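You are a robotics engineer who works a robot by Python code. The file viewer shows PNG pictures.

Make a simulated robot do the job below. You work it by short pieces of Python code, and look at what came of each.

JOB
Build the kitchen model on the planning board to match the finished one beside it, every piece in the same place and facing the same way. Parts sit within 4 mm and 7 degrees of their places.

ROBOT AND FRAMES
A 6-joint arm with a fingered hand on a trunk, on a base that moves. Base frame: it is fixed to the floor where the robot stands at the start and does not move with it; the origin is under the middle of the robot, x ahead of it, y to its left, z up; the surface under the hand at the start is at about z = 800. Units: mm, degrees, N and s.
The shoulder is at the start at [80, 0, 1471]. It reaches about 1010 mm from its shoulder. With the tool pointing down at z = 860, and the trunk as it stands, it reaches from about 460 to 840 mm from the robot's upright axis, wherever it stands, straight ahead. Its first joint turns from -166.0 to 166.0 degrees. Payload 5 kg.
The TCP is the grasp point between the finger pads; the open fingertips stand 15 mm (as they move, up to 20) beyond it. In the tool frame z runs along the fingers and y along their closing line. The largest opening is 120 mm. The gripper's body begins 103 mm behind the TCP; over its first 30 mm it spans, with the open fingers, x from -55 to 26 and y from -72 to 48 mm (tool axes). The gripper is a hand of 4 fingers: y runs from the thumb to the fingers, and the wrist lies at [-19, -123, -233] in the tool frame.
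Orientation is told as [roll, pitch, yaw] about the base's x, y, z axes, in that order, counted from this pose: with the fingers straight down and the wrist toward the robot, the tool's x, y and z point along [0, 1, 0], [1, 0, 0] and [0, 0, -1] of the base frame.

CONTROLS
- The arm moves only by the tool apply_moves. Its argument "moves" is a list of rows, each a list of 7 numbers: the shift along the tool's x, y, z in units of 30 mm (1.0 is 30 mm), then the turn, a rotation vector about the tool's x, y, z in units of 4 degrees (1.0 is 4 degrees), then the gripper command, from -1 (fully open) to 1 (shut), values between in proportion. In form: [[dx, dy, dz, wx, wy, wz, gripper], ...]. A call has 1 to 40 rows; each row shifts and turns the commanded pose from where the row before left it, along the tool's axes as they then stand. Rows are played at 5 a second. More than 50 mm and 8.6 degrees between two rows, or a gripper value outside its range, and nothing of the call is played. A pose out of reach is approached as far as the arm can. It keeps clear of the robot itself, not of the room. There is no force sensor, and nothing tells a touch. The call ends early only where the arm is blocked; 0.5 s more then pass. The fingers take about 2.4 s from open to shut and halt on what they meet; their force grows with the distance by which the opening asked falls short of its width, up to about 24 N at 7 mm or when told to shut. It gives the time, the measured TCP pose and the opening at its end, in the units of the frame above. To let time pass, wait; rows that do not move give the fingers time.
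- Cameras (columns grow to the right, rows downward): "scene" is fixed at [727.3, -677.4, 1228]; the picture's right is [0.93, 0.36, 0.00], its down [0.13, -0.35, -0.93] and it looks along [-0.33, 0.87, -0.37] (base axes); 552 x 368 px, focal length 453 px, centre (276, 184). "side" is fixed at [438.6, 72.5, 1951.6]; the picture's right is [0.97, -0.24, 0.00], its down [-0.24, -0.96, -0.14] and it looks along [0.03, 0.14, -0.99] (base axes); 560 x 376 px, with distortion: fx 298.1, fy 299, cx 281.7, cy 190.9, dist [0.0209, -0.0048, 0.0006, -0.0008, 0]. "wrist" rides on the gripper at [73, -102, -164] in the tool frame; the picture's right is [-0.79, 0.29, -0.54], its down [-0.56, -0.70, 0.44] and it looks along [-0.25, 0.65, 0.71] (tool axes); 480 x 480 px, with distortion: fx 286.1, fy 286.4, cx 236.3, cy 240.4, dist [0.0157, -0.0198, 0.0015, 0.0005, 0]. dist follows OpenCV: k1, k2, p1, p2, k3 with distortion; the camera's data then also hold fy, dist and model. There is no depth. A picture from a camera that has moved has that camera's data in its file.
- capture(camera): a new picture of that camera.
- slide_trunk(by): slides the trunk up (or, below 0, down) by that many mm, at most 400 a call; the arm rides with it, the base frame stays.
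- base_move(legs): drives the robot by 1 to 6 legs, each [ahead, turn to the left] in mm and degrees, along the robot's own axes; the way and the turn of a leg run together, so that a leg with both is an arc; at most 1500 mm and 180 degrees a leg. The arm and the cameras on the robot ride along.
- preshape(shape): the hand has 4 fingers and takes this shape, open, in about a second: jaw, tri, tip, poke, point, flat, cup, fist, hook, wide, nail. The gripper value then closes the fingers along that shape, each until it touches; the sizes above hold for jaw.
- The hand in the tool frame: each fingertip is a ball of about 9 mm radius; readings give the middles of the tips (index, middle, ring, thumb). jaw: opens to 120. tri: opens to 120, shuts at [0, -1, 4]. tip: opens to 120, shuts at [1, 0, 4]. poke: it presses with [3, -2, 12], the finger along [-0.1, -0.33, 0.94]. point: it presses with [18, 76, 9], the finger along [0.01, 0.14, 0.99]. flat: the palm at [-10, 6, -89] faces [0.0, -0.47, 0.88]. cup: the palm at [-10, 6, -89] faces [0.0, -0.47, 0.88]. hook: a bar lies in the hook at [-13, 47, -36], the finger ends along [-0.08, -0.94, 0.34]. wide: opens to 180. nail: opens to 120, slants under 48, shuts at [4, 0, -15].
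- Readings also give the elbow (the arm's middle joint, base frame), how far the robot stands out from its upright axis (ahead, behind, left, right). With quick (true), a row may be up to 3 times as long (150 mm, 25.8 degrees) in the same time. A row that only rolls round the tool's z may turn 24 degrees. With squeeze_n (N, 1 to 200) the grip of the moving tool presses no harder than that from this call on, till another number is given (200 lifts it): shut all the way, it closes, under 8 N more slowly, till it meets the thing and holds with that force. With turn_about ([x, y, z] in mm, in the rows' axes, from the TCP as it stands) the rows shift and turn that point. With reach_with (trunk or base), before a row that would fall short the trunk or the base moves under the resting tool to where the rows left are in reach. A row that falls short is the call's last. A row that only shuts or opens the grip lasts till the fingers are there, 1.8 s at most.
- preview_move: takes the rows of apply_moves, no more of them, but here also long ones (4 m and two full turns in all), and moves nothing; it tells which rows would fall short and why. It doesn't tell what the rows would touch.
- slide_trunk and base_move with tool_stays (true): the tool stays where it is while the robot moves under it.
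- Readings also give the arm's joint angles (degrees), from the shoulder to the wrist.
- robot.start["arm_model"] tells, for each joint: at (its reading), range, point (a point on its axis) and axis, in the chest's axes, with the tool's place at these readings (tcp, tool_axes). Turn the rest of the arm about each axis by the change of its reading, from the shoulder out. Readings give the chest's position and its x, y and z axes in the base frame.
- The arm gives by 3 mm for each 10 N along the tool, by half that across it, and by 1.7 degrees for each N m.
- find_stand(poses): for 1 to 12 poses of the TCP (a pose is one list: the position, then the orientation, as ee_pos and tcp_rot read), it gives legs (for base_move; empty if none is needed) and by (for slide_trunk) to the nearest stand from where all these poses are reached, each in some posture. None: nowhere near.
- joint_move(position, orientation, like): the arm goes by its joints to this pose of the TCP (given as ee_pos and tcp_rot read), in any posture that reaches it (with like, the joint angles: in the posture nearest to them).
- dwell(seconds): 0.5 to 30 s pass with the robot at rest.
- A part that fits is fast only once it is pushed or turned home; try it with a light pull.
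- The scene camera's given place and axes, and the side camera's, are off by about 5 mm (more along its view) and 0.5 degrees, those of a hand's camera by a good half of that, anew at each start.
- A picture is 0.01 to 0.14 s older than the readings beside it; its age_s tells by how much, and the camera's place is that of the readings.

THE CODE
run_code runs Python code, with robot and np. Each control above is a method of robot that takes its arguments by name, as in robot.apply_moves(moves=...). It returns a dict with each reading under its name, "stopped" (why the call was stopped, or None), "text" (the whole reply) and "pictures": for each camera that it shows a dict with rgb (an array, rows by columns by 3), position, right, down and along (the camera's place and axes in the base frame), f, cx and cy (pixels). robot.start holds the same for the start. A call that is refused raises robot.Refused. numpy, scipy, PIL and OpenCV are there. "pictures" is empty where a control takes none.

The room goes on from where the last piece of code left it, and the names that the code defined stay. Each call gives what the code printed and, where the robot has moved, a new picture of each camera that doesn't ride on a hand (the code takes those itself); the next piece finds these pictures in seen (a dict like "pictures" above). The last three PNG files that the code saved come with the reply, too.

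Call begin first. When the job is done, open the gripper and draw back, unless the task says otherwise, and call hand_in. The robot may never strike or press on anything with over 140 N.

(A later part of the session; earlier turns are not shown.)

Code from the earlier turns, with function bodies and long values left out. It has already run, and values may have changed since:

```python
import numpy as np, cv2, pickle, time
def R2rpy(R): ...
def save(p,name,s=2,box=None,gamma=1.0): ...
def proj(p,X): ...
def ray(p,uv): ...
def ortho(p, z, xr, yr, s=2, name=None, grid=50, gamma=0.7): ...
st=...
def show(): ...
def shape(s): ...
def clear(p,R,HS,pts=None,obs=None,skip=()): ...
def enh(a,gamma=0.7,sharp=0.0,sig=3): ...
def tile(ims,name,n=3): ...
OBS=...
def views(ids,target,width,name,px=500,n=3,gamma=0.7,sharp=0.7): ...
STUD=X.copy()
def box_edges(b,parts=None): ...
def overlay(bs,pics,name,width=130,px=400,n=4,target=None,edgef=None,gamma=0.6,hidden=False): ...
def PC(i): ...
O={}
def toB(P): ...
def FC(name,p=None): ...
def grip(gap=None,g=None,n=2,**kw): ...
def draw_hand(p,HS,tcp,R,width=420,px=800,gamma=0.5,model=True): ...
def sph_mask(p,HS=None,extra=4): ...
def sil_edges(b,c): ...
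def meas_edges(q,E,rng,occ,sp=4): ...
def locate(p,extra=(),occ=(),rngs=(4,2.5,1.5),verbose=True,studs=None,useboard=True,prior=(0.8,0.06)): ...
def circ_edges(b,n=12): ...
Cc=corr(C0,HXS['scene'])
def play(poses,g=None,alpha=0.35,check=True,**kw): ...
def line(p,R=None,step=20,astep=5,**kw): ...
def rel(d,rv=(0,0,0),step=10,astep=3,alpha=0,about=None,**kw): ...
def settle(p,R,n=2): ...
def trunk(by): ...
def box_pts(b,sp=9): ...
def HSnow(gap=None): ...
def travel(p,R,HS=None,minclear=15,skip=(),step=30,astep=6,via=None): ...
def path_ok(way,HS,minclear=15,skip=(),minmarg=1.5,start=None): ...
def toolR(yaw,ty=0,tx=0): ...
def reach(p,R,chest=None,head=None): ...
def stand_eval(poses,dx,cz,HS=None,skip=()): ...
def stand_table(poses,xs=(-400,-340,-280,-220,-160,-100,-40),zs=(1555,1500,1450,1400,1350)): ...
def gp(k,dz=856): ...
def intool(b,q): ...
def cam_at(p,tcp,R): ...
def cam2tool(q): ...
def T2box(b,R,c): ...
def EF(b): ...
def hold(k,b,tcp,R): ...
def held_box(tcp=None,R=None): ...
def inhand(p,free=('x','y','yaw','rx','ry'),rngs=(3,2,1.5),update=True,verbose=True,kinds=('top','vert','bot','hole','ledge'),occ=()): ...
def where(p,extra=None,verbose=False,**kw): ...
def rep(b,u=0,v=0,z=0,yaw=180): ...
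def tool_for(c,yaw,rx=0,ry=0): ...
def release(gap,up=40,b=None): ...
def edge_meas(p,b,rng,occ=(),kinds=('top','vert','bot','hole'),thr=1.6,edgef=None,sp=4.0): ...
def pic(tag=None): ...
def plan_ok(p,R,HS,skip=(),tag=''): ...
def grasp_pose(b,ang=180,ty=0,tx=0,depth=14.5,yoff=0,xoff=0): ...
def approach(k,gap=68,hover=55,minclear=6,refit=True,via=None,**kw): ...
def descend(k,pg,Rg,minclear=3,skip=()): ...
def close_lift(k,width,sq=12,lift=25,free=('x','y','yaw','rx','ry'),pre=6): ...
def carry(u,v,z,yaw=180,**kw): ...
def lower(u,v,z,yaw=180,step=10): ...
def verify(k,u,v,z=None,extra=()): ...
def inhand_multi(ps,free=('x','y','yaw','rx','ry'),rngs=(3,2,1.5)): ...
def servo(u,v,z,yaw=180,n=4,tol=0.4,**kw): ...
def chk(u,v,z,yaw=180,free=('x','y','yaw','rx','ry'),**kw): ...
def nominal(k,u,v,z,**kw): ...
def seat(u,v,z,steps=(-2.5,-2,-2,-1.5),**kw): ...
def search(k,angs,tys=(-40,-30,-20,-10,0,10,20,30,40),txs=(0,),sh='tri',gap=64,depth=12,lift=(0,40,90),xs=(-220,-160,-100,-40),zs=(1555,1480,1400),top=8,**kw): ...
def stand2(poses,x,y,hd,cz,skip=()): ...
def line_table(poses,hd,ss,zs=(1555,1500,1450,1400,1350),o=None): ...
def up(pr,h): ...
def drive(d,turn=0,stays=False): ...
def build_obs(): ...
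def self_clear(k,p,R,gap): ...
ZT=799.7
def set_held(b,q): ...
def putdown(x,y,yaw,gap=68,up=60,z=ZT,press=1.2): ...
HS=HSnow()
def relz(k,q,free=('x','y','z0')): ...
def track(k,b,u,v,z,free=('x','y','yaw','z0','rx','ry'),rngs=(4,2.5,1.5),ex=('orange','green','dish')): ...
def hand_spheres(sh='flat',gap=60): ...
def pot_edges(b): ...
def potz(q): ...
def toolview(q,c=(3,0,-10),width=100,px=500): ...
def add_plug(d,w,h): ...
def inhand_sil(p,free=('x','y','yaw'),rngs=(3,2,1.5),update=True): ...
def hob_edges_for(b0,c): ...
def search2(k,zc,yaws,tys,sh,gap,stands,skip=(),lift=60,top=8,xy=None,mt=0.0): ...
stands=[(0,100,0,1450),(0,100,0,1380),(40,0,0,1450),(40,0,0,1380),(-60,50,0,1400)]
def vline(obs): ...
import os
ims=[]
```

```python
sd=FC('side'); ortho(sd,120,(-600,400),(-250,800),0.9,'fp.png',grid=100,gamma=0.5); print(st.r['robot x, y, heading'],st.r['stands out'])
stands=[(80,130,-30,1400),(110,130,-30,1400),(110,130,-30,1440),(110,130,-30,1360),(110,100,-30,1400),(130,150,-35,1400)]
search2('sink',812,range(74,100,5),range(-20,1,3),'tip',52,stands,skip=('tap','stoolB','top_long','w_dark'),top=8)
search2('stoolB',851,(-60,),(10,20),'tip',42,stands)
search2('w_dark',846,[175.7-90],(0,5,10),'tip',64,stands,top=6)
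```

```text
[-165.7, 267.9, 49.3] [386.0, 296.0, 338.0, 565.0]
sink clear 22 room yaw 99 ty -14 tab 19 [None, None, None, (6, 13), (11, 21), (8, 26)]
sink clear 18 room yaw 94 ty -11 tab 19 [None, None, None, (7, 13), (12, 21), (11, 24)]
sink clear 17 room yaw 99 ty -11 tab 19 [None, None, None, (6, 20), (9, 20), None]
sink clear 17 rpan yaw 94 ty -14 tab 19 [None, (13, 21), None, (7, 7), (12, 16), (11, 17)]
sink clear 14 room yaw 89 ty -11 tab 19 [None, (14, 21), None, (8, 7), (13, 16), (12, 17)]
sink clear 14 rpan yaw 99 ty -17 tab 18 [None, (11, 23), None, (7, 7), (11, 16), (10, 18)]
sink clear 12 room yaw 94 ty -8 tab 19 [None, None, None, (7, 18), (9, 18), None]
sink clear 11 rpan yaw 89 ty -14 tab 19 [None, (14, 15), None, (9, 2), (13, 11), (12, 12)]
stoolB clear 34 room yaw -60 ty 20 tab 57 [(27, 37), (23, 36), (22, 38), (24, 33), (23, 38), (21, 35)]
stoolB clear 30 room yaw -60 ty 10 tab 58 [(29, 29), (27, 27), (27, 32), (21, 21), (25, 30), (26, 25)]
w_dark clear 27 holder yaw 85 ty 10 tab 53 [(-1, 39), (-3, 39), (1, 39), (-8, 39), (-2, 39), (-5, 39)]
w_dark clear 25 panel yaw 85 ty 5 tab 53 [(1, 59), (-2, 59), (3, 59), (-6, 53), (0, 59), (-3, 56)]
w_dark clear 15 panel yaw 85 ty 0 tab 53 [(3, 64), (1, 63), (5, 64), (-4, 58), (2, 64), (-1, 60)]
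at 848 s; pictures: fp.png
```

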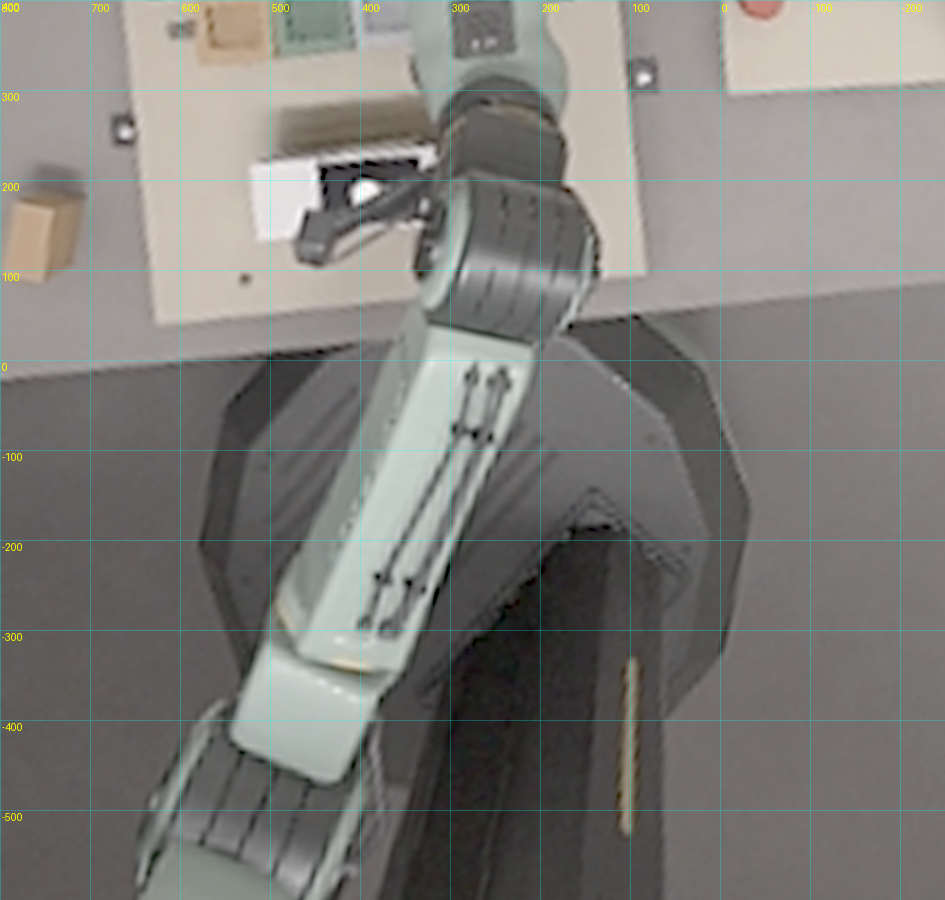

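```python
travel([450,160,1060],toolR(6)); drive(0,-79,True); drive(165,0,True)
shape('tip'); grip(66)
H=hand_spheres('tip',66)
for ty in (3,5,7):
    p,R=grasp_pose(O['w_dark'],90,ty,0,10); plan_ok(p,R,H,('w_dark','table'),'w_dark %d'%ty); plan_ok(p+[0,0,60],R,H,('w_dark','table'),'   up')
for ty in (0,):
  for yw in (-4,):
    H=hand_spheres('tip',45); p,R=grasp_pose(O['w_dark'],180,ty,0,10); plan_ok(p,R,H,('w_dark','table'),'w_dark fb %d'%ty)
```

```text
t 862.1 p [451.0, 168.4, 1059.8] rot [-0.1, 0.4, 6.4] gap 66.5 q [-16.7, 16.3, 0.0, 113.4, 11.2, -94.5, -14.6] base [-168.7, 265.3, -29.3] chestz 1486.1
t 867.4 p [451.3, 168.2, 1059.3] rot [0.0, 0.4, 6.8] gap 66.5 q [-26.3, -2.8, 0.0, 138.5, 5.6, -99.4, -6.7] base [-23.6, 185.5, -29.1] chestz 1486.2
w_dark 3 clear 21.0 panel marg None
   up clear 22.9 panel marg 13.7
w_dark 5 clear 25.0 holder marg None
   up clear 26.6 panel marg None
w_dark 7 clear 25.0 holder marg None
   up clear 30.2 panel marg None
w_dark fb 0 clear -31.7 panel marg 31.6
at 870 s; pictures: scene, side
```

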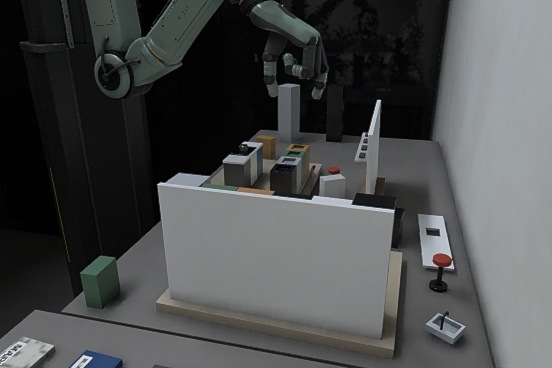

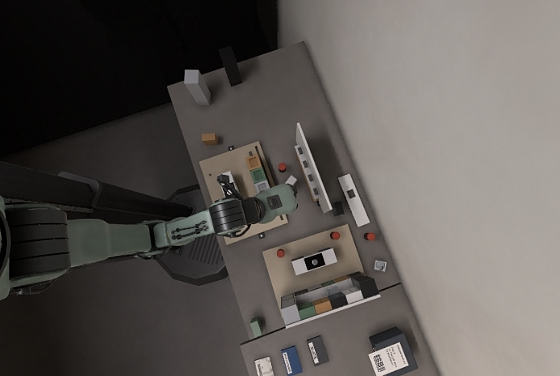

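```python
ss=(0,30,60,90,120,150); zs=(1530,1490,1450,1410)
print('w_dark'); line_table(up(grasp_pose(O['w_dark'],90,4,0,10),70),st.head,ss,zs)
R=toolR(-60,15); p=np.array([753.3,-18.9,851])-R@np.array([0,0,4.2]); print('stool'); line_table(up((p,R),70),st.head,ss,zs)
for xy,yw in (((320,-40),30),((520,150),30),((520,130),0)):
    print(xy,yw); line_table(up((np.array([xy[0],xy[1],848.]),toolR(yw)),100),st.head,ss,zs)
```

```text
w_dark
  z\s         0       30       60       90      120      150
 1530        --       --       --   19/ 63   16/ 63   15/ 63
 1490        --       --   16/ 63   13/ 63   11/ 63   10/ 63
 1450        --   13/ 63   10/ 63    8/ 63    6/ 63    5/ 63
 1410    12/ 63    8/ 63    5/ 63    3/ 63    1/ 63   -0/ 63
stool
  z\s         0       30       60       90      120      150
 1530    20/ 39   35/ 39   36/ 39   32/ 39   28/ 39   24/ 39
 1490    35/ 39   41/ 39   36/ 39   32/ 39   28/ 38   24/ 38
 1450    45/ 38   41/ 37   36/ 36   32/ 36   28/ 35   24/ 35
 1410    42/ 35   39/ 34   37/ 33   32/ 33   29/ 32   25/ 32
(320, -40) 30
  z\s         0       30       60       90      120      150
 1530     7/127    3/127   -0/127   -4/127   -7/127  -11/127
 1490     6/127    3/127   -1/127   -4/127   -8/127  -11/127
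 1450     3/127    1/127   -1/127   -4/127   -8/127  -11/127
 1410    -3/127   -4/127   -6/127   -8/127  -10/122  -13/104
(520, 150) 30
  z\s         0       30       60       90      120      150
 1530    16/ 92   12/ 92    8/ 92    4/ 92   -0/ 92   -4/ 92
 1490    15/ 92   11/ 92    7/ 92    3/ 92   -1/ 92   -4/ 92
 1450    16/ 92   12/ 92    8/ 92    4/ 92   -0/ 92   -4/ 92
 1410    16/ 92   13/ 92    9/ 92    5/ 92    1/ 92   -3/ 92
(520, 130) 0
  z\s         0       30       60       90      120      150
 1530    11/ 93    7/ 93    3/ 93   -0/ 93   -4/ 93   -7/ 93
 1490    11/ 93    7/ 93    3/ 93   -1/ 93   -4/ 93   -8/ 93
 1450    11/ 93    7/ 93    3/ 93   -0/ 93   -4/ 93   -8/ 93
 1410    12/ 93    8/ 93    4/ 93    1/ 93   -3/ 93   -7/ 93
at 870 s; pictures: none, as the robot has not moved
```

```python
drive(50,0,True); trunk(-15)
for k in ('w_dark','w_white','w_green','w_orange'): O[k].update(d=27,w=49.8,h=59,z0=ZT)
build_obs()
pg,Rg=grasp_pose(O['w_dark'],90,4,0,10)
travel([560,30,1060],toolR(45)); 
pg,Rg=approach('w_dark',gap=66,ang=90,ty=4,depth=10,via=[(pg+[0,-40,130],Rg)]); show()
HS=HSnow(); tile([draw_hand(FC('scene'),HS,st.p,st.R,px=700),draw_hand(FC('side'),HS,st.p,st.R,px=700)],'hand.png')
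```

```text
t 873.3 p [450.5, 169.6, 1058.5] rot [0.0, 0.4, 6.7] gap 65.6 q [-31.5, -9.1, 0.0, 144.6, 2.5, -98.9, -3.0] base [24.8, 160.7, -29.1] chestz 1486.2
t 875.2 p [449.4, 169.6, 1043.9] rot [0.0, 0.4, 6.7] gap 65.6 q [-31.5, -9.4, 0.0, 144.3, 2.5, -98.4, -3.0] base [24.8, 160.7, -29.1] chestz 1473.1
grasp clear 23.0 panel marg 25.9
Traceback (most recent call last):
  File "code98", line 7, in <module>
    pg,Rg=approach('w_dark',gap=66,ang=90,ty=4,depth=10,via=[(pg+[0,-40,130],Rg)]); show()
          ~~~~~~~~^^^^^^^^^^^^^^^^^^^^^^^^^^^^^^^^^^^^^^^^^^^^^^^^^^^^^^^^^^^^^^^^
Exception: no path [((12.6, 'panel'), 3)]
at 877 s; pictures: scene, side
```

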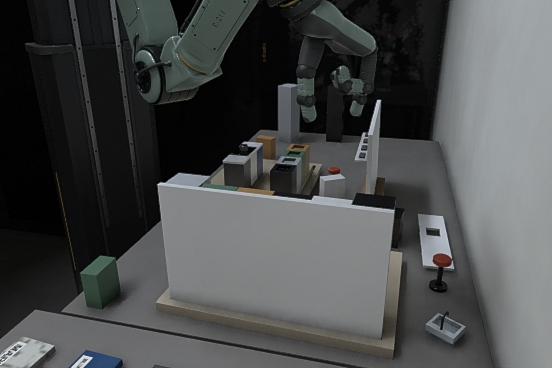

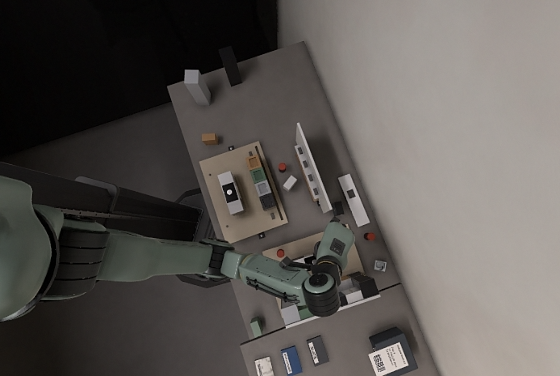

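```python
pg,Rg=approach('w_dark',gap=66,ang=90,ty=4,depth=10,via=[([640,10,990],toolR(70,4)),(pg+[10,-55,90],Rg)]); show()
HS=HSnow(); tile([draw_hand(FC('scene'),HS,st.p,st.R,px=700),draw_hand(FC('side'),HS,st.p,st.R,px=700)],'hand.png')
```

```text
grasp clear 23.0 panel marg 25.9
{'x': 664.65, 'y': 107.16, 'yaw': 175.65} n 131 views 1 mad 0.17
 seen-known [ 0.21 -2.01 -0.07]
t 881.3 p [665.1, 108.9, 903.4] rot [3.7, 0.1, 85.5] gap 65.6 q [-15.7, 36.6, 0.0, 54.2, 36.3, -98.9, -94.3] base [24.8, 160.7, -29.1] chestz 1473.2
at 881 s; pictures: scene, side, pre.png, hand.png
```

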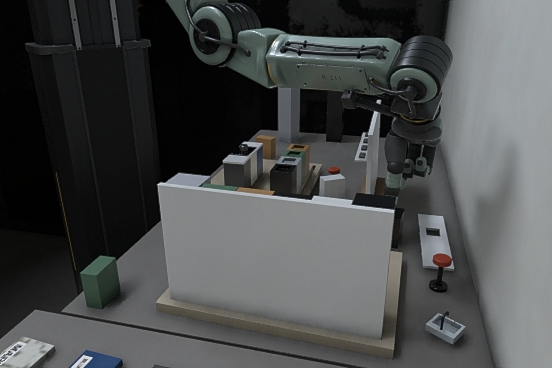

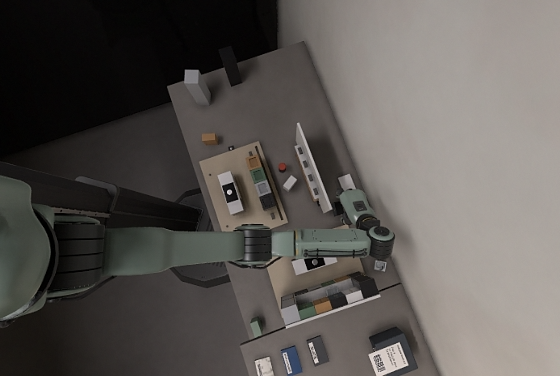

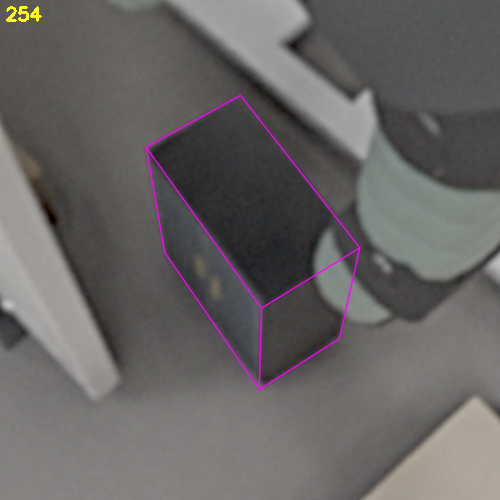

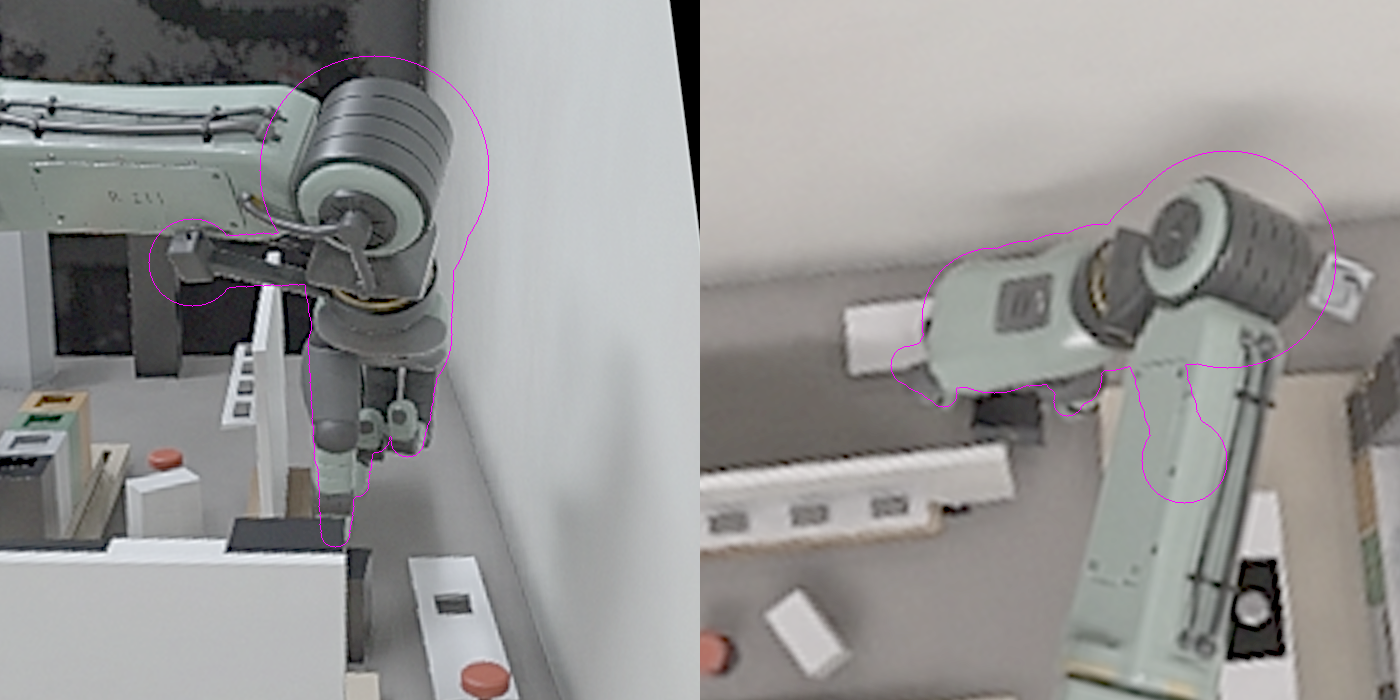

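```python
descend('w_dark',pg,Rg); close_lift('w_dark',50,sq=9,lift=40)
travel(st.cp+[10,-60,50],st.cR,step=20)
for xy in ((300,-90),(310,-40),(510,140),(520,80)):
    for yw in (120,135,150,165):
        p,R=tool_for([xy[0],xy[1],ZT+3],yw); plan_ok(p,R,HSnow(),('table',),str((xy,yw)))
```

```text
gap 46.1 [[-0.3, 30.6, 5.4], [-10.8, -3.2, -68.9], [-32.8, -5.8, -77.2], [-0.5, -32.9, 3.2]]
inhand d [ 0.68 -0.02  0.    0.13  0.    0.  ]
inhand d [-0.61 -0.63  0.   -0.2   0.67 -0.67]
 gap 46.1 ct [-3.41 -1.4  48.31]
((300, -90), 120) clear 27.2 rboard marg 7.4
((300, -90), 135) clear 28.0 rboard marg 1.9
((300, -90), 150) clear 30.7 rboard marg -4.4
((300, -90), 165) clear 23.3 rfr marg -9.9
((310, -40), 120) clear 13.9 rboard marg 1.5
((310, -40), 135) clear 14.7 rboard marg 5.2
((310, -40), 150) clear 17.4 rboard marg -1.7
((310, -40), 165) clear 21.9 rboard marg -7.6
((510, 140), 120) clear 12.6 board marg 8.6
((510, 140), 135) clear 9.7 ledge marg 12.9
((510, 140), 150) clear 2.4 ledge marg 17.6
((510, 140), 165) clear 4.3 ledge marg 16.0
((520, 80), 120) clear 21.5 rboard marg 12.5
((520, 80), 135) clear 18.2 rboard marg 17.0
((520, 80), 150) clear 16.6 rboard marg 20.2
((520, 80), 165) clear 16.9 rboard marg 12.8
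at 892 s; pictures: scene, side, lift.png
```

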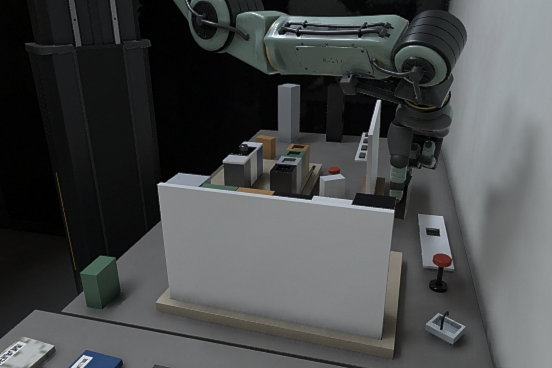

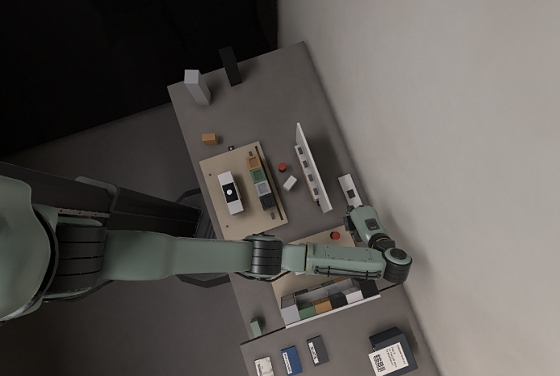

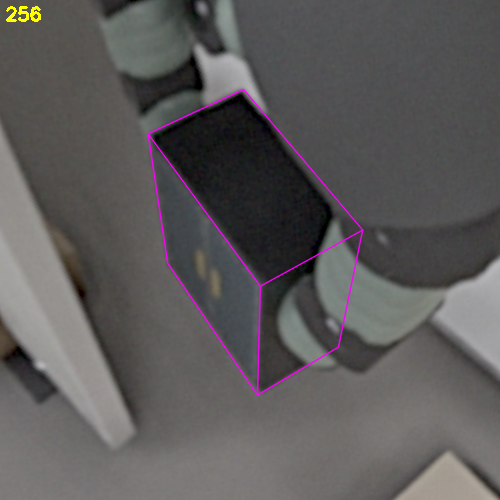

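```python
r=robot.capture(camera='side'); a=r['pictures']['side']; save(a,'side.png',2)
r=robot.capture(camera='scene'); b=r['pictures']['scene']; save(b,'scene.png',2)
i=pic(); save(st.pics[-1],'wrist.png',2)
show(); print(i if not isinstance(i,dict) else 'dict', len(st.pics))
print(st.held.keys(), st.shape)
for k,v in OBS.items(): print(k,v if not isinstance(v,dict) else {a:np.round(c,1) for a,c in v.items()})
```

```text
t 892.3 p [675.2, 47.9, 937.6] rot [4.0, 0.1, 86.0] gap 46.3 q [-10.7, 41.9, 0.0, 50.1, 35.8, -103.2, -97.9] base [24.8, 160.7, -29.1] chestz 1473.2
dict 258
dict_keys(['k', 'b', 'Rt', 'ct', 'pts']) tip
table ((np.float64(507.334429160815), np.float64(279.38461033121933), 749.8), (330, 1500, 49.80000000000001), 5.92)
room ((np.float64(974.8278604826658), np.float64(327.86029156337895), 1250.0), (200, 2000, 1250.0), 5.92)
stuff ((np.float64(580.2668642299782), np.float64(-617.8783722524167), 814.5), (300, 310, 15.5), 5.92)
printer ((710, -420, 849.5), (80, 90, 50.5), 5.92)
board (array([331.34, 260.68, 806.99]), (np.float64(123.61940843705852), 170.28481071252384, 6.9945906517624135), 5.98148787815994)
rboard (array([527.92, -89.06, 807.  ]), (np.float64(124.0), 170.5, 7.0), 93.76667888360612)
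holder ((np.float64(601.7390407189229), np.float64(259.01283287899963), 812.5), (24, 112, 13.5), 5.92)
w_orange (array([255.04, 488.74, 829.2 ]), (np.float64(13.5), 24.9, 29.5), 80.11467946702523)
w_green (array([ 273.41, -224.04,  829.2 ]), (np.float64(13.5), 24.9, 29.5), 186.8596611247212)
w_white (array([513.17, 245.41, 829.2 ]), (np.float64(13.5), 24.9, 29.5), 127.69341055647247)
panel (array([597.52, 258.34, 904.04]), (np.float64(7.764447573238457), 153.4911536931231, 98.21238121658938), 185.92140754326556)
ledge ((np.float64(578.8350166142937), np.float64(256.4006515817951), np.float64(935.03782120749)), (13.521720673709567, 99.98049534263755, np.float64(3.5)), 185.92140754326556)
top_long (array([738.09, 127.97, 807.14]), (np.float64(24.999006956771037), 101.56543009019184, 3.0), 186.86885551303104)
sink (array([ 766.  , -131.5 ,  811.75]), (np.float64(18.25), 20.5, 4.25), 64.0398009503887)
tap ((np.float64(762.9357731914923), np.float64(-137.79368843096182), 823.5), (9, 2, 16.0), 64.0398009503887)
stoolA (array([500.27, 312.59, 826.87]), (np.float64(13.0), 13.0, np.float64(27.27118671836172)), 0)
stoolB (array([753.33, -18.94, 825.75]), (np.float64(13.0), 13.0, np.float64(26.151941891185743)), 0)
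blue (array([287.59, 308.33, 850.6 ]), (np.float64(23.9), 24.9, 35.5), 185.8465448439391)
white (array([293.15, 256.32, 850.6 ]), (np.float64(23.9), 24.9, 35.5), 186.40615860894292)
dark (array([299.06, 205.52, 850.6 ]), (np.float64(23.9), 24.9, 35.5), 186.16721738837427)
orange (array([399.52, 345.21, 850.6 ]), (np.float64(23.9), 24.9, 35.5), 185.73066460056614)
green (array([405.35, 294.31, 850.6 ]), (np.float64(23.9), 24.9, 35.5), 185.25929997952716)
tallK (array([401.32, 724.31, 888.22]), (np.float64(23.9), 24.9, 88.5172961165991), 186.24246004844758)
dish (array([410.96, 243.78, 850.6 ]), (np.float64(23.9), 24.9, 35.5), 186.18228255967594)
top_isl (array([293.41, 256.25, 888.49]), (np.float64(24.6), 76.0, 2.5), 186.03580745972658)
hob (array([293.41, 256.25, 891.89]), (np.float64(21.6), 32.8, 0.9), 185.92)
pot ((np.float64(293.40994039410845), np.float64(256.2470973727522), 898.4928698579448), (10, 10, 7.5), 0)
fridge (array([263.88, 670.26, 887.95]), (np.float64(23.9), 24.9, 88.25), 165.08429281496672)
oven (array([416.17, 193.37, 850.6 ]), (np.float64(23.9), 24.9, 35.5), 185.06837595608766)
rfr ((np.float64(406.003448855558), np.float64(-178.12180805942637), 895.5), (29, 26, 96.5), -86.23332111639388)
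rtall ((np.float64(660.4526085693394), np.float64(-161.36993888161308), 895.5), (29, 26, 96.5), -86.23332111639388)
rpan ((np.float64(534.8703688279206), np.float64(-194.69186952089044), 899.5), (4, 154, 100.5), -86.23332111639388)
rwall ((np.float64(533.6878839447809), np.float64(-176.73075236462353), 895.5), (14, 102, 96.5), -86.23332111639388)
rbase ((np.float64(532.9652542939732), np.float64(-165.7545141024604), 849.5), (25, 102, 50.5), -86.23332111639388)
risl ((np.float64(525.3776429604931), np.float64(-50.50401234974767), 853.5), (25, 77, 54.5), -86.23332111639388)
rs1 ((np.float64(626.2092100949176), np.float64(16.264206656124003), 835.5), (14, 14, 36.5), -86.23332111639388)
rs2 ((np.float64(416.66284327180347), np.float64(2.4685496861601166), 835.5), (14, 14, 36.5), -86.23332111639388)
leftwall ((np.float64(296.4768145588629), np.float64(1343.3108607660765), 1250.0), (2500, 200, 1250.0), 5.92)
at 892 s; pictures: scene, side, side.png, scene.png, wrist.png
```

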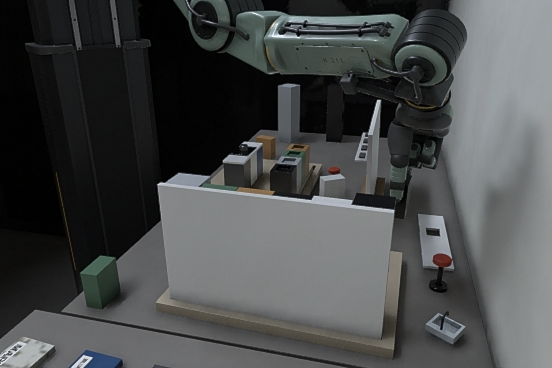

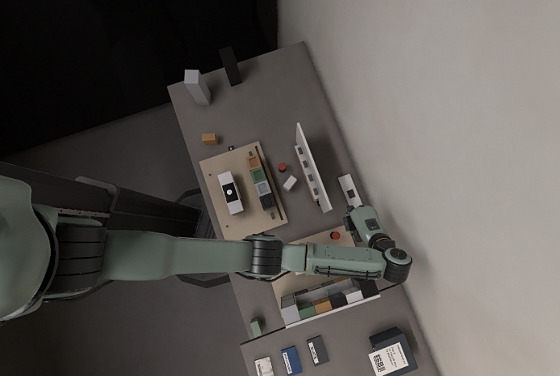

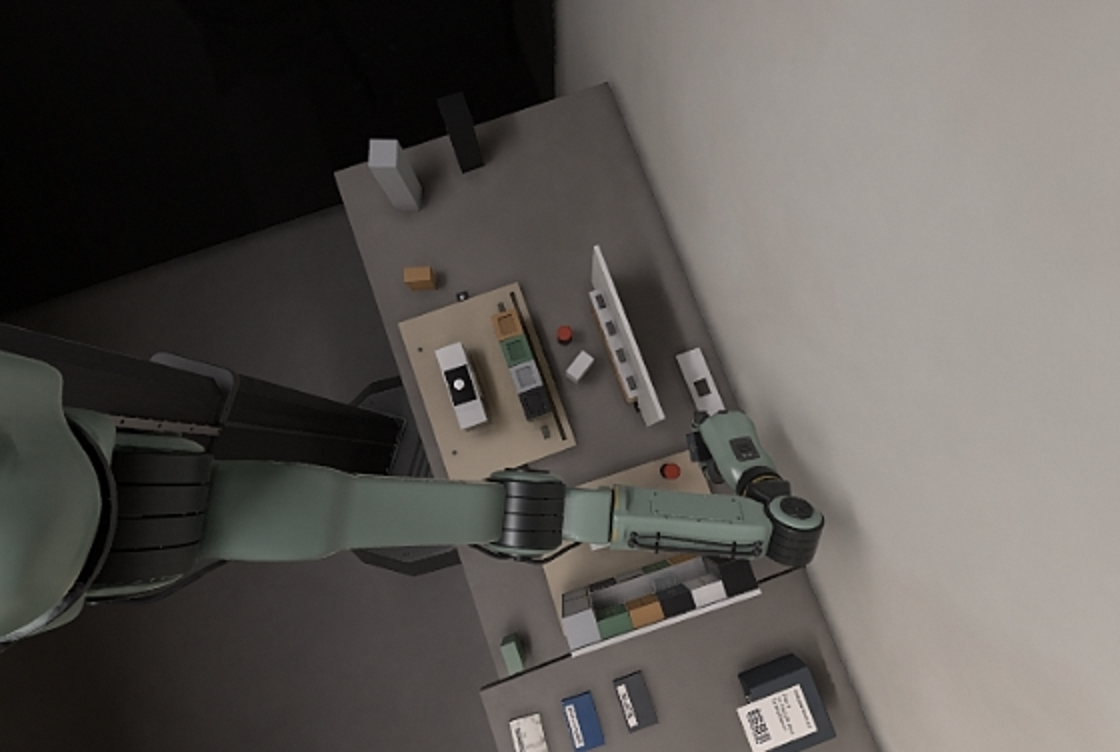

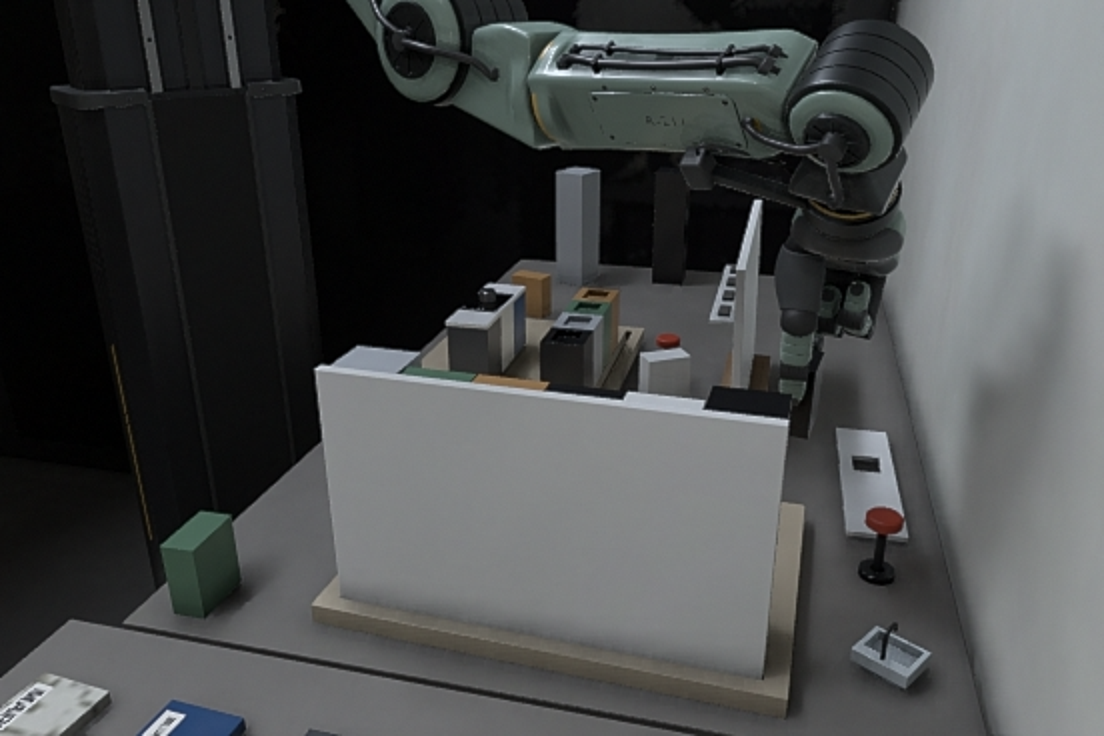

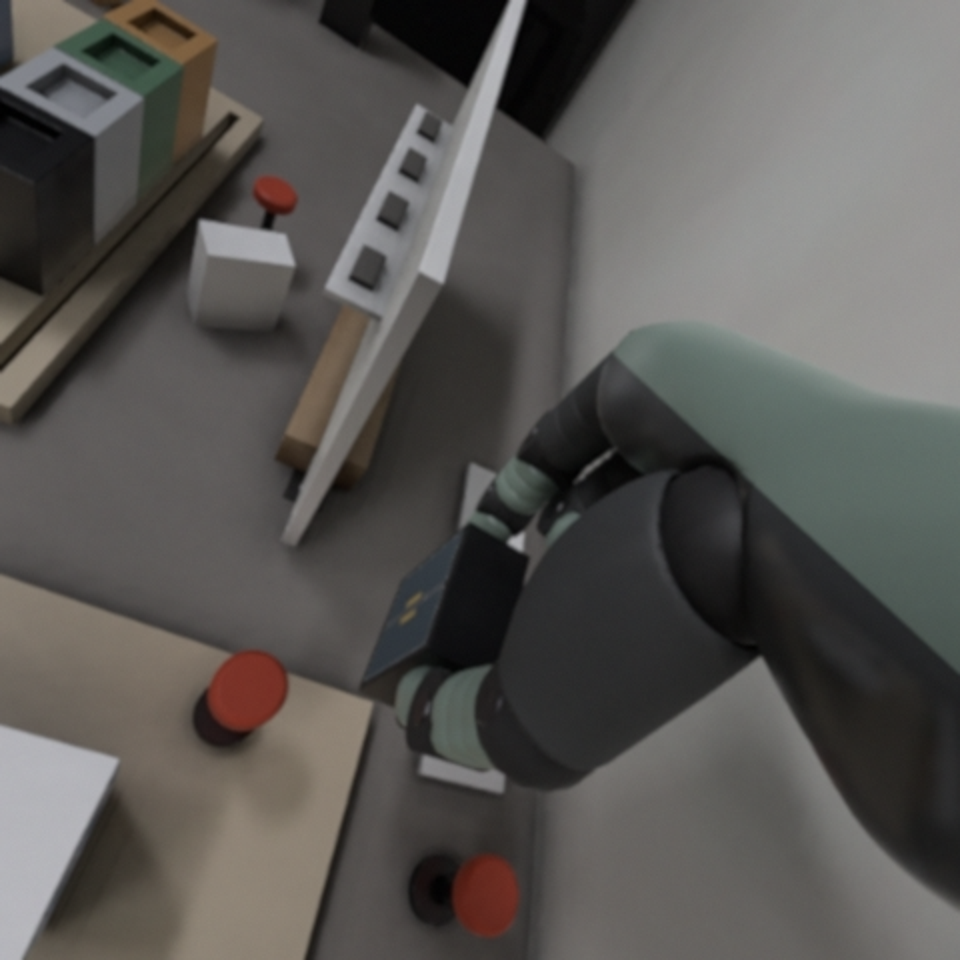

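```python
import dis
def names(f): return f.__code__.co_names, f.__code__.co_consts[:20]
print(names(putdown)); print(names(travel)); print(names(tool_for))
hb=held_box(); print({a:round(float(c),1) for a,c in hb.items()})
print(toB(np.array([520,80,800.])))
p1,R1=tool_for(np.array([520,80,ZT+70]),135); print(p1,R2rpy(R1))
H=HSnow()
way=[(np.array([645,15,990.]),toolR(72,4)),(np.array([570,30,1060.]),toolR(50,4)),(np.array([520,80,1040.]),R1),(p1,R1)]
for w in way: plan_ok(w[0],w[1],H)
print(path_ok(way,H,minclear=10))
```

```text
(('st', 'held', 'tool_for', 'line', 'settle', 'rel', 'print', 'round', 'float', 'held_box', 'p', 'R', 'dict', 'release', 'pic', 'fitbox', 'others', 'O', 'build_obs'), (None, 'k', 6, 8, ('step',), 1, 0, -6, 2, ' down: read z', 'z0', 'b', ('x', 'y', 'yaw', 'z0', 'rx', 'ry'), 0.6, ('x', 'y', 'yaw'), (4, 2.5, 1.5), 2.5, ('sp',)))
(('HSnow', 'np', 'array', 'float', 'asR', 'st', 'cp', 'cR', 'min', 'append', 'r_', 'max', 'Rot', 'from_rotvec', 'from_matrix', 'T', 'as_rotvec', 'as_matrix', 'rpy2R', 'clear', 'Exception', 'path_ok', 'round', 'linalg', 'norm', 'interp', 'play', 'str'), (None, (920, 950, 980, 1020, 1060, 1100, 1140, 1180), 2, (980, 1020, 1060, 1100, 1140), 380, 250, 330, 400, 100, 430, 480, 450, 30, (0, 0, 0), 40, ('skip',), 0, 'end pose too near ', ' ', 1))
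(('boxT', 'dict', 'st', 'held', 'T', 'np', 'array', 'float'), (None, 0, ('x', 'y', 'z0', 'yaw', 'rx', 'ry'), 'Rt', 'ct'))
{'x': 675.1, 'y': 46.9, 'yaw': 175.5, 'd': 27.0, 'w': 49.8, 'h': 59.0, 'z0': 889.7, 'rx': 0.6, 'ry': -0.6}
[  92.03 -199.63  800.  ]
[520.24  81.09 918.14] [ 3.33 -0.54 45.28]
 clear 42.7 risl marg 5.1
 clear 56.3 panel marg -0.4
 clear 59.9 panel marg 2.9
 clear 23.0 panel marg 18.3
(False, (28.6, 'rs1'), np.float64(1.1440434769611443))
at 892 s; pictures: none, as the robot has not moved
```

```python
way=[(np.array([645,15,975.]),toolR(72,4)),(np.array([570,20,985.]),toolR(48,4)),(np.array([520,80,975.]),R1),(p1,R1)]
for w in way: plan_ok(w[0],w[1],H)
ok=path_ok(way,H,minclear=10); print(ok)
if ok[0]:
    travel(p1,R1,via=way[:-1],minclear=10,step=20,astep=4); show()
    q=pic(); b=inhand(q); overlay([held_box()],[q],'o.png',width=140,px=600,n=1)
```

```text
clear 32.6 risl marg 6.8
 clear 31.2 risl marg 8.8
 clear 32.1 panel marg 11.6
 clear 23.0 panel marg 18.3
(True, (23.0, 'panel'), np.float64(6.7881098729945535))
t 896.7 p [520.3, 81.8, 916.7] rot [3.5, -0.6, 45.3] gap 46.4 q [-5.7, 3.5, 0.0, 106.1, 36.1, -95.8, -59.1] base [24.8, 160.7, -29.1] chestz 1473.2
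inhand d [-0.43  0.53  0.    0.01 -0.16 -0.22]
at 897 s; pictures: scene, side, o.png
```

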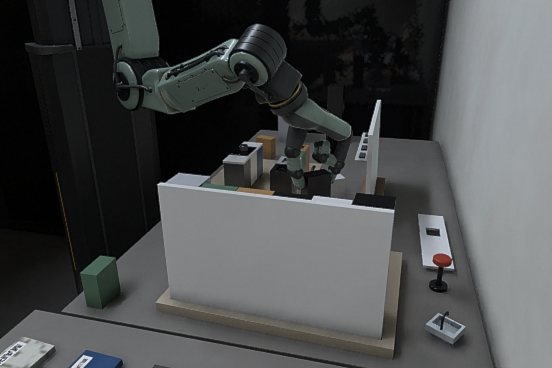

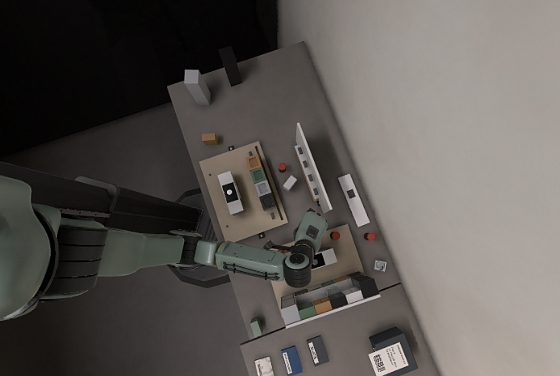

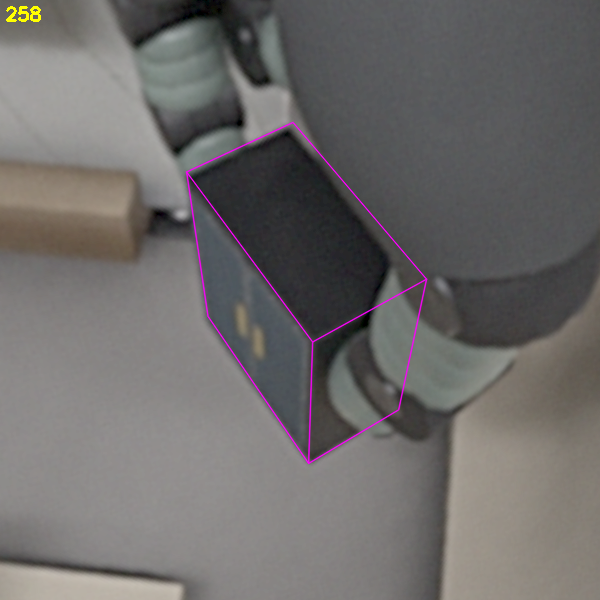

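```python
putdown(520,80,135,gap=66,up=60); show(); print(O['w_dark']); overlay([O['w_dark']],[st.pics[-1]],'o.png',width=160,px=600,n=1)
```

```text
down: read z 0.4
{'x': 520.54, 'y': 79.7, 'yaw': 134.95} n 132 views 1 mad 0.19
t 905.1 p [521.7, 80.7, 908.1] rot [3.2, -0.4, 45.3] gap 65.6 q [-5.8, 3.2, 0.0, 105.1, 35.7, -94.4, -60.1] base [24.8, 160.7, -29.1] chestz 1473.2
{'x': 520.5411612637723, 'y': 79.69744236218668, 'yaw': 134.95040894992744, 'd': 27, 'w': 49.8, 'h': 59, 'z0': 799.7, 'rx': 0, 'ry': 0}
at 905 s; pictures: scene, side, o.png
```

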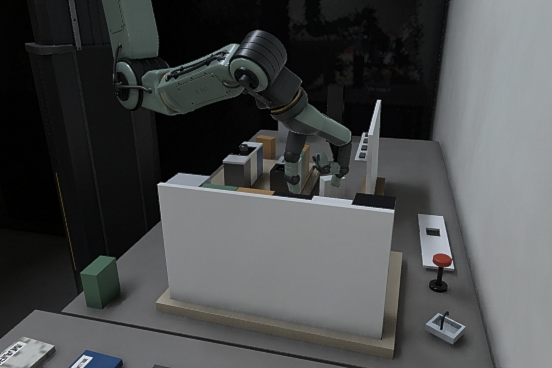

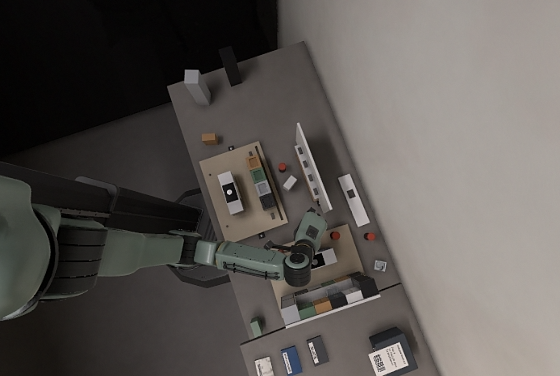

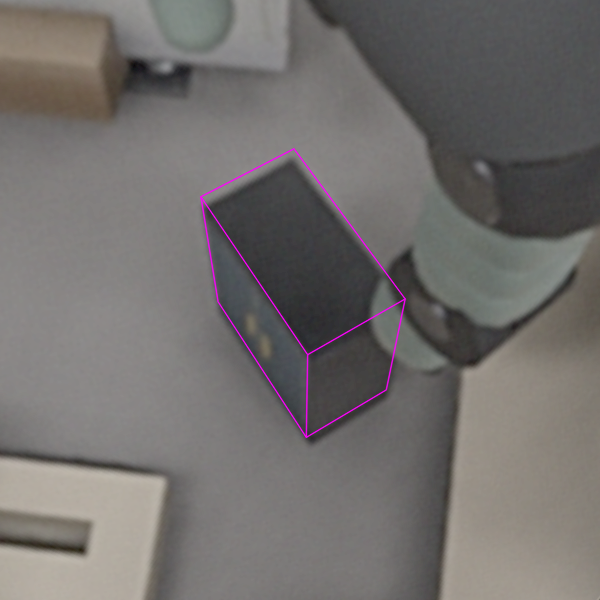

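```python
def best_views(X,n=6,maxd=420):
    out=[]
    for i in range(len(st.pics)):
        try: p=PC(i)
        except Exception as e: continue
        uv=np.ravel(proj(p,np.array(X,float))); d=np.linalg.norm(p['position']-X)
        if 25<uv[0]<455 and 25<uv[1]<455 and (np.array(X)-p['position'])@p['along']>0 and d<maxd: out.append((d,i,uv.round()))
    out.sort(key=lambda t:t[0]); return out[:n]
bv=best_views(np.array([500.3,312.6,828]),12); print(bv)
views([b[1] for b in bv],np.array([500.3,312.6,828]),90,'v.png',px=350,n=4)
bv2=best_views(np.array([753.3,-18.9,828]),8); print(bv2)
views([b[1] for b in bv2],np.array([753.3,-18.9,828]),90,'v2.png',px=350,n=4)
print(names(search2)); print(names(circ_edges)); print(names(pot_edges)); print(STUD)
```

```text
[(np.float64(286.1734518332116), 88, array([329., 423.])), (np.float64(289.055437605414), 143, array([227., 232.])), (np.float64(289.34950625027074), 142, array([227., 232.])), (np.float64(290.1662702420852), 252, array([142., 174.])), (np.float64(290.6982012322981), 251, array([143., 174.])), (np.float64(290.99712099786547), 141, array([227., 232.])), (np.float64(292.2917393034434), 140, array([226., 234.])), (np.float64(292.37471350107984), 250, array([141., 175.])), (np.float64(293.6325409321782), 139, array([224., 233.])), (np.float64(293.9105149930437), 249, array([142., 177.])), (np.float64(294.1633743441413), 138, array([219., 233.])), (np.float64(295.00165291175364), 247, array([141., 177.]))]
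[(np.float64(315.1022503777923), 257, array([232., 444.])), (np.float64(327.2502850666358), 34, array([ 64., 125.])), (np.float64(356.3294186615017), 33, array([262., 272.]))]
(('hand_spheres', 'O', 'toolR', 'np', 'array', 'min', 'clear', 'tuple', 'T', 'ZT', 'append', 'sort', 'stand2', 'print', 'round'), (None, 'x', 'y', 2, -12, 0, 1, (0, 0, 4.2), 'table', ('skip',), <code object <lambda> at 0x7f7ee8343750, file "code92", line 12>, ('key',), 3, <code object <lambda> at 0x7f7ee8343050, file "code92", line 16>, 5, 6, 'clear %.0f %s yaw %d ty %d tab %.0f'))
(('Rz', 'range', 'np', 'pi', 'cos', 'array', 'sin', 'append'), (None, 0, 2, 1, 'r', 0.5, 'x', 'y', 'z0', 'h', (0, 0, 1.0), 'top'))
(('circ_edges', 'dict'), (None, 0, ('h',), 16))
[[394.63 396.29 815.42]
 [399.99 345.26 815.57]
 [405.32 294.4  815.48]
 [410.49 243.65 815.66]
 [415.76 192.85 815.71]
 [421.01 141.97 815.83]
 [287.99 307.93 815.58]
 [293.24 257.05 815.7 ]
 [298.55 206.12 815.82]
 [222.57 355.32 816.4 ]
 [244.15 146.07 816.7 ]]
at 905 s; pictures: v.png, v2.png
```

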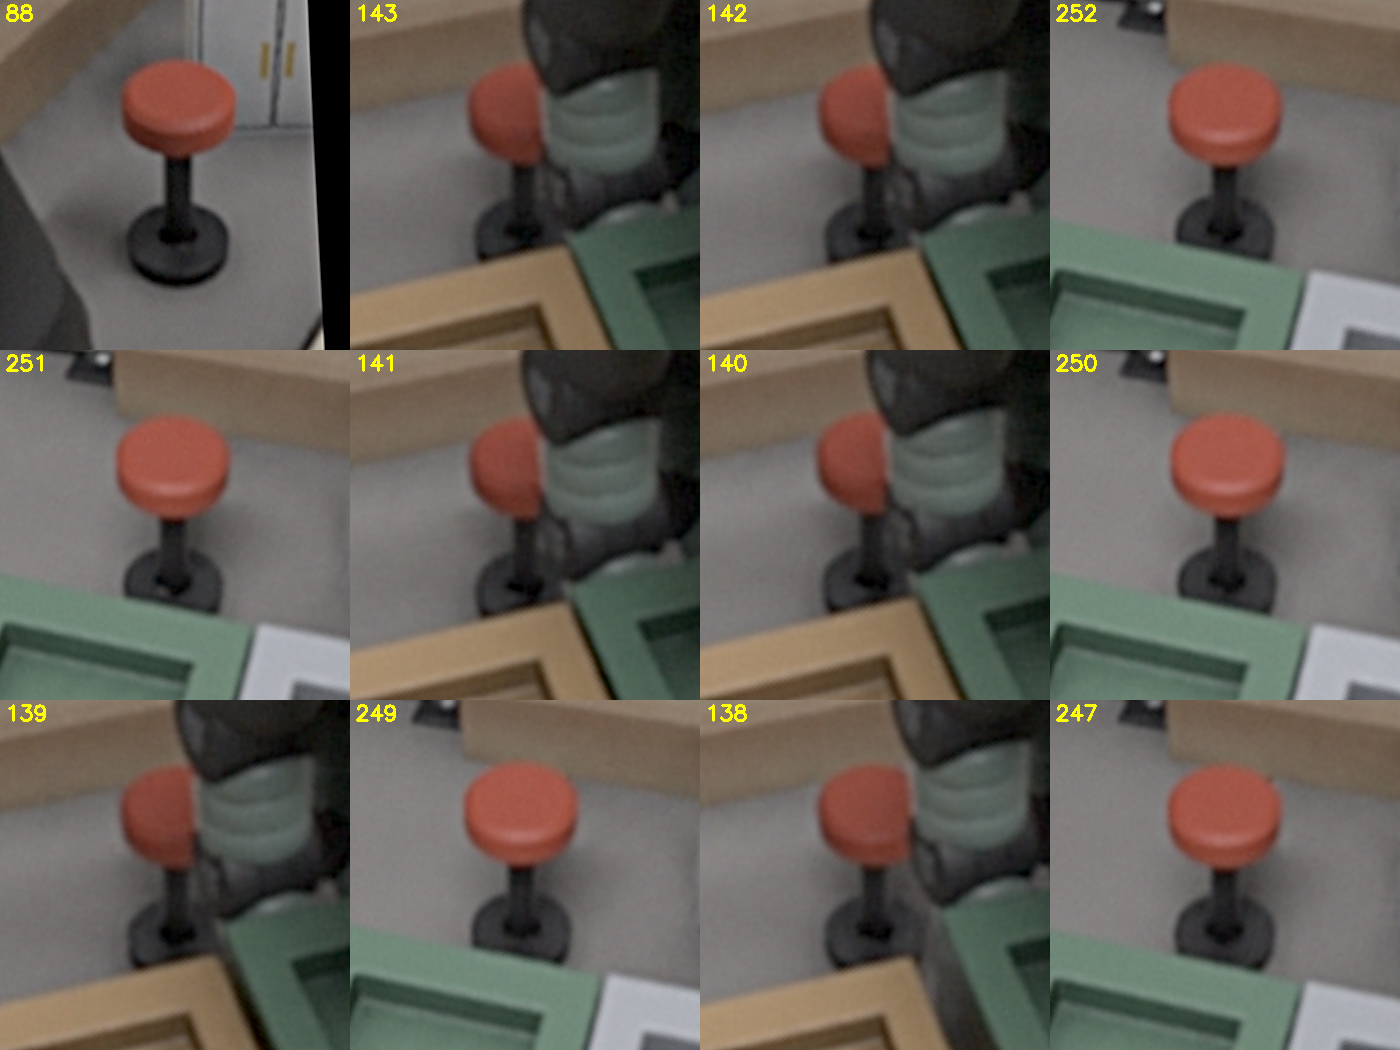

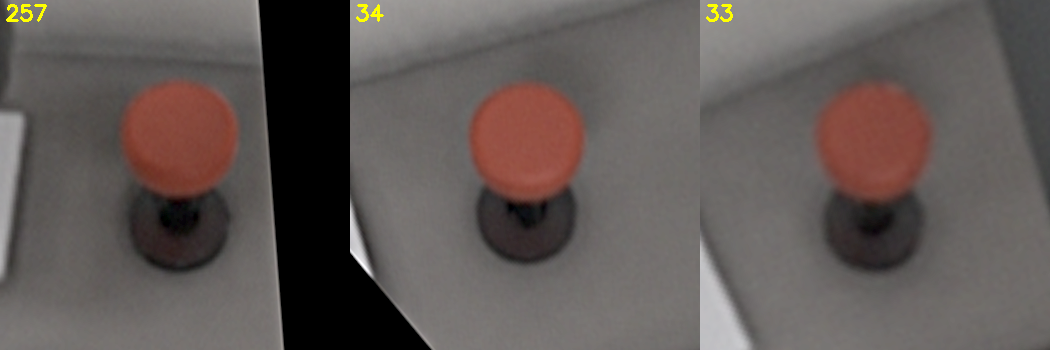

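```python
b=O['w_dark']; E=box_edges(b); print(len(E),E[0]); 
E=circ_edges(dict(x=0,y=0,z0=0,h=5,r=10,yaw=0)); print(len(E),E[0])
E=sil_edges(b,np.array([0,0,1200.])); print(len(E),E[0])
q=st.pics[-1]; print(type(q), q.keys())
q=PC(len(st.pics)-1); print(q.keys())
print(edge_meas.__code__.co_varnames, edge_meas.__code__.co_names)
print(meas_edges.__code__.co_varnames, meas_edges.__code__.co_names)
m=sph_mask(q); print(type(m),m.shape,m.dtype,m.mean())
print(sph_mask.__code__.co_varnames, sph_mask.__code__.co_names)
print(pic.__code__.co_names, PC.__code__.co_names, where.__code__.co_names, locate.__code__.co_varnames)
H=HSnow(); print(type(H), np.shape(H) if not isinstance(H,tuple) else [np.shape(h) for h in H])
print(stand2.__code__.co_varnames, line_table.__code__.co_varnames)
print({k:(v if k!='pts' else v.shape) for k,v in (st.held or {}).items()})
```

```text
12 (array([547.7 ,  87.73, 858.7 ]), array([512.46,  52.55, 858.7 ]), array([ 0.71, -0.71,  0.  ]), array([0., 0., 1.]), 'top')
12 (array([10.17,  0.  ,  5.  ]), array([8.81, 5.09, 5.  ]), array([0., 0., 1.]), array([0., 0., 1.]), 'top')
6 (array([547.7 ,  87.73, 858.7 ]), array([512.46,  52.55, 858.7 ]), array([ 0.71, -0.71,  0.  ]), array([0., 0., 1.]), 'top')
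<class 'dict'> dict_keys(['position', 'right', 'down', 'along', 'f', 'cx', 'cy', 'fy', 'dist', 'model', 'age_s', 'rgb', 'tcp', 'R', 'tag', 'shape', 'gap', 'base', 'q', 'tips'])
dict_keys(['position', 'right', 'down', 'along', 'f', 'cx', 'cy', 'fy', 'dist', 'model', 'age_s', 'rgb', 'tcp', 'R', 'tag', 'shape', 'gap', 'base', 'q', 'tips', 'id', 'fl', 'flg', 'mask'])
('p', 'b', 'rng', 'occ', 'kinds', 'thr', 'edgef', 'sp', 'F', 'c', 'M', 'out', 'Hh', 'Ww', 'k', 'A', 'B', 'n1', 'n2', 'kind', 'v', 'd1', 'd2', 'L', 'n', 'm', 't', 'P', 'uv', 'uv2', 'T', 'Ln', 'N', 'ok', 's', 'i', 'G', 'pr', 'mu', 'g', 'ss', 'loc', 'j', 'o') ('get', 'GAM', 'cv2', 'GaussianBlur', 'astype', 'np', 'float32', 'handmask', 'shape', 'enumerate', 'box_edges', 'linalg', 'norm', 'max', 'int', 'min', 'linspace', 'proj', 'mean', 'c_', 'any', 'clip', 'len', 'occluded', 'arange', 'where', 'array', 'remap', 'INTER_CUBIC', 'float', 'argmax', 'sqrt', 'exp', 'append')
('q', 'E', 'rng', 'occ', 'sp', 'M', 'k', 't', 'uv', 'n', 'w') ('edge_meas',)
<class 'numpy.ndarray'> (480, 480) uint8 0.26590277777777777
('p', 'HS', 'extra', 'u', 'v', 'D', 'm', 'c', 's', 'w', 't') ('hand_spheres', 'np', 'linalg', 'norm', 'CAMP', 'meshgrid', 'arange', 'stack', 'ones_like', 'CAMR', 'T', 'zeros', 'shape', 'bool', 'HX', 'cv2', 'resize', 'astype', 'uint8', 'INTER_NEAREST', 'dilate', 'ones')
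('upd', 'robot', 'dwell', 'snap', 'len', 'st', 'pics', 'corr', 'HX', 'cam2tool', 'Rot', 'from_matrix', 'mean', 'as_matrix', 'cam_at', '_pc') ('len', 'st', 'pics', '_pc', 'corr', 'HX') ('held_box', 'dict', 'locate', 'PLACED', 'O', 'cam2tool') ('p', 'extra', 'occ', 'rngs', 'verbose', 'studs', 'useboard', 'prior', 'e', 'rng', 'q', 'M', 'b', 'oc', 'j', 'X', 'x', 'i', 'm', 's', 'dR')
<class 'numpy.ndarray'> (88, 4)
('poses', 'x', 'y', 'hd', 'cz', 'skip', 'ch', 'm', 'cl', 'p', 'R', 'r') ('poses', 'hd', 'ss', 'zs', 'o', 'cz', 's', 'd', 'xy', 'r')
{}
at 905 s; pictures: none, as the robot has not moved
```

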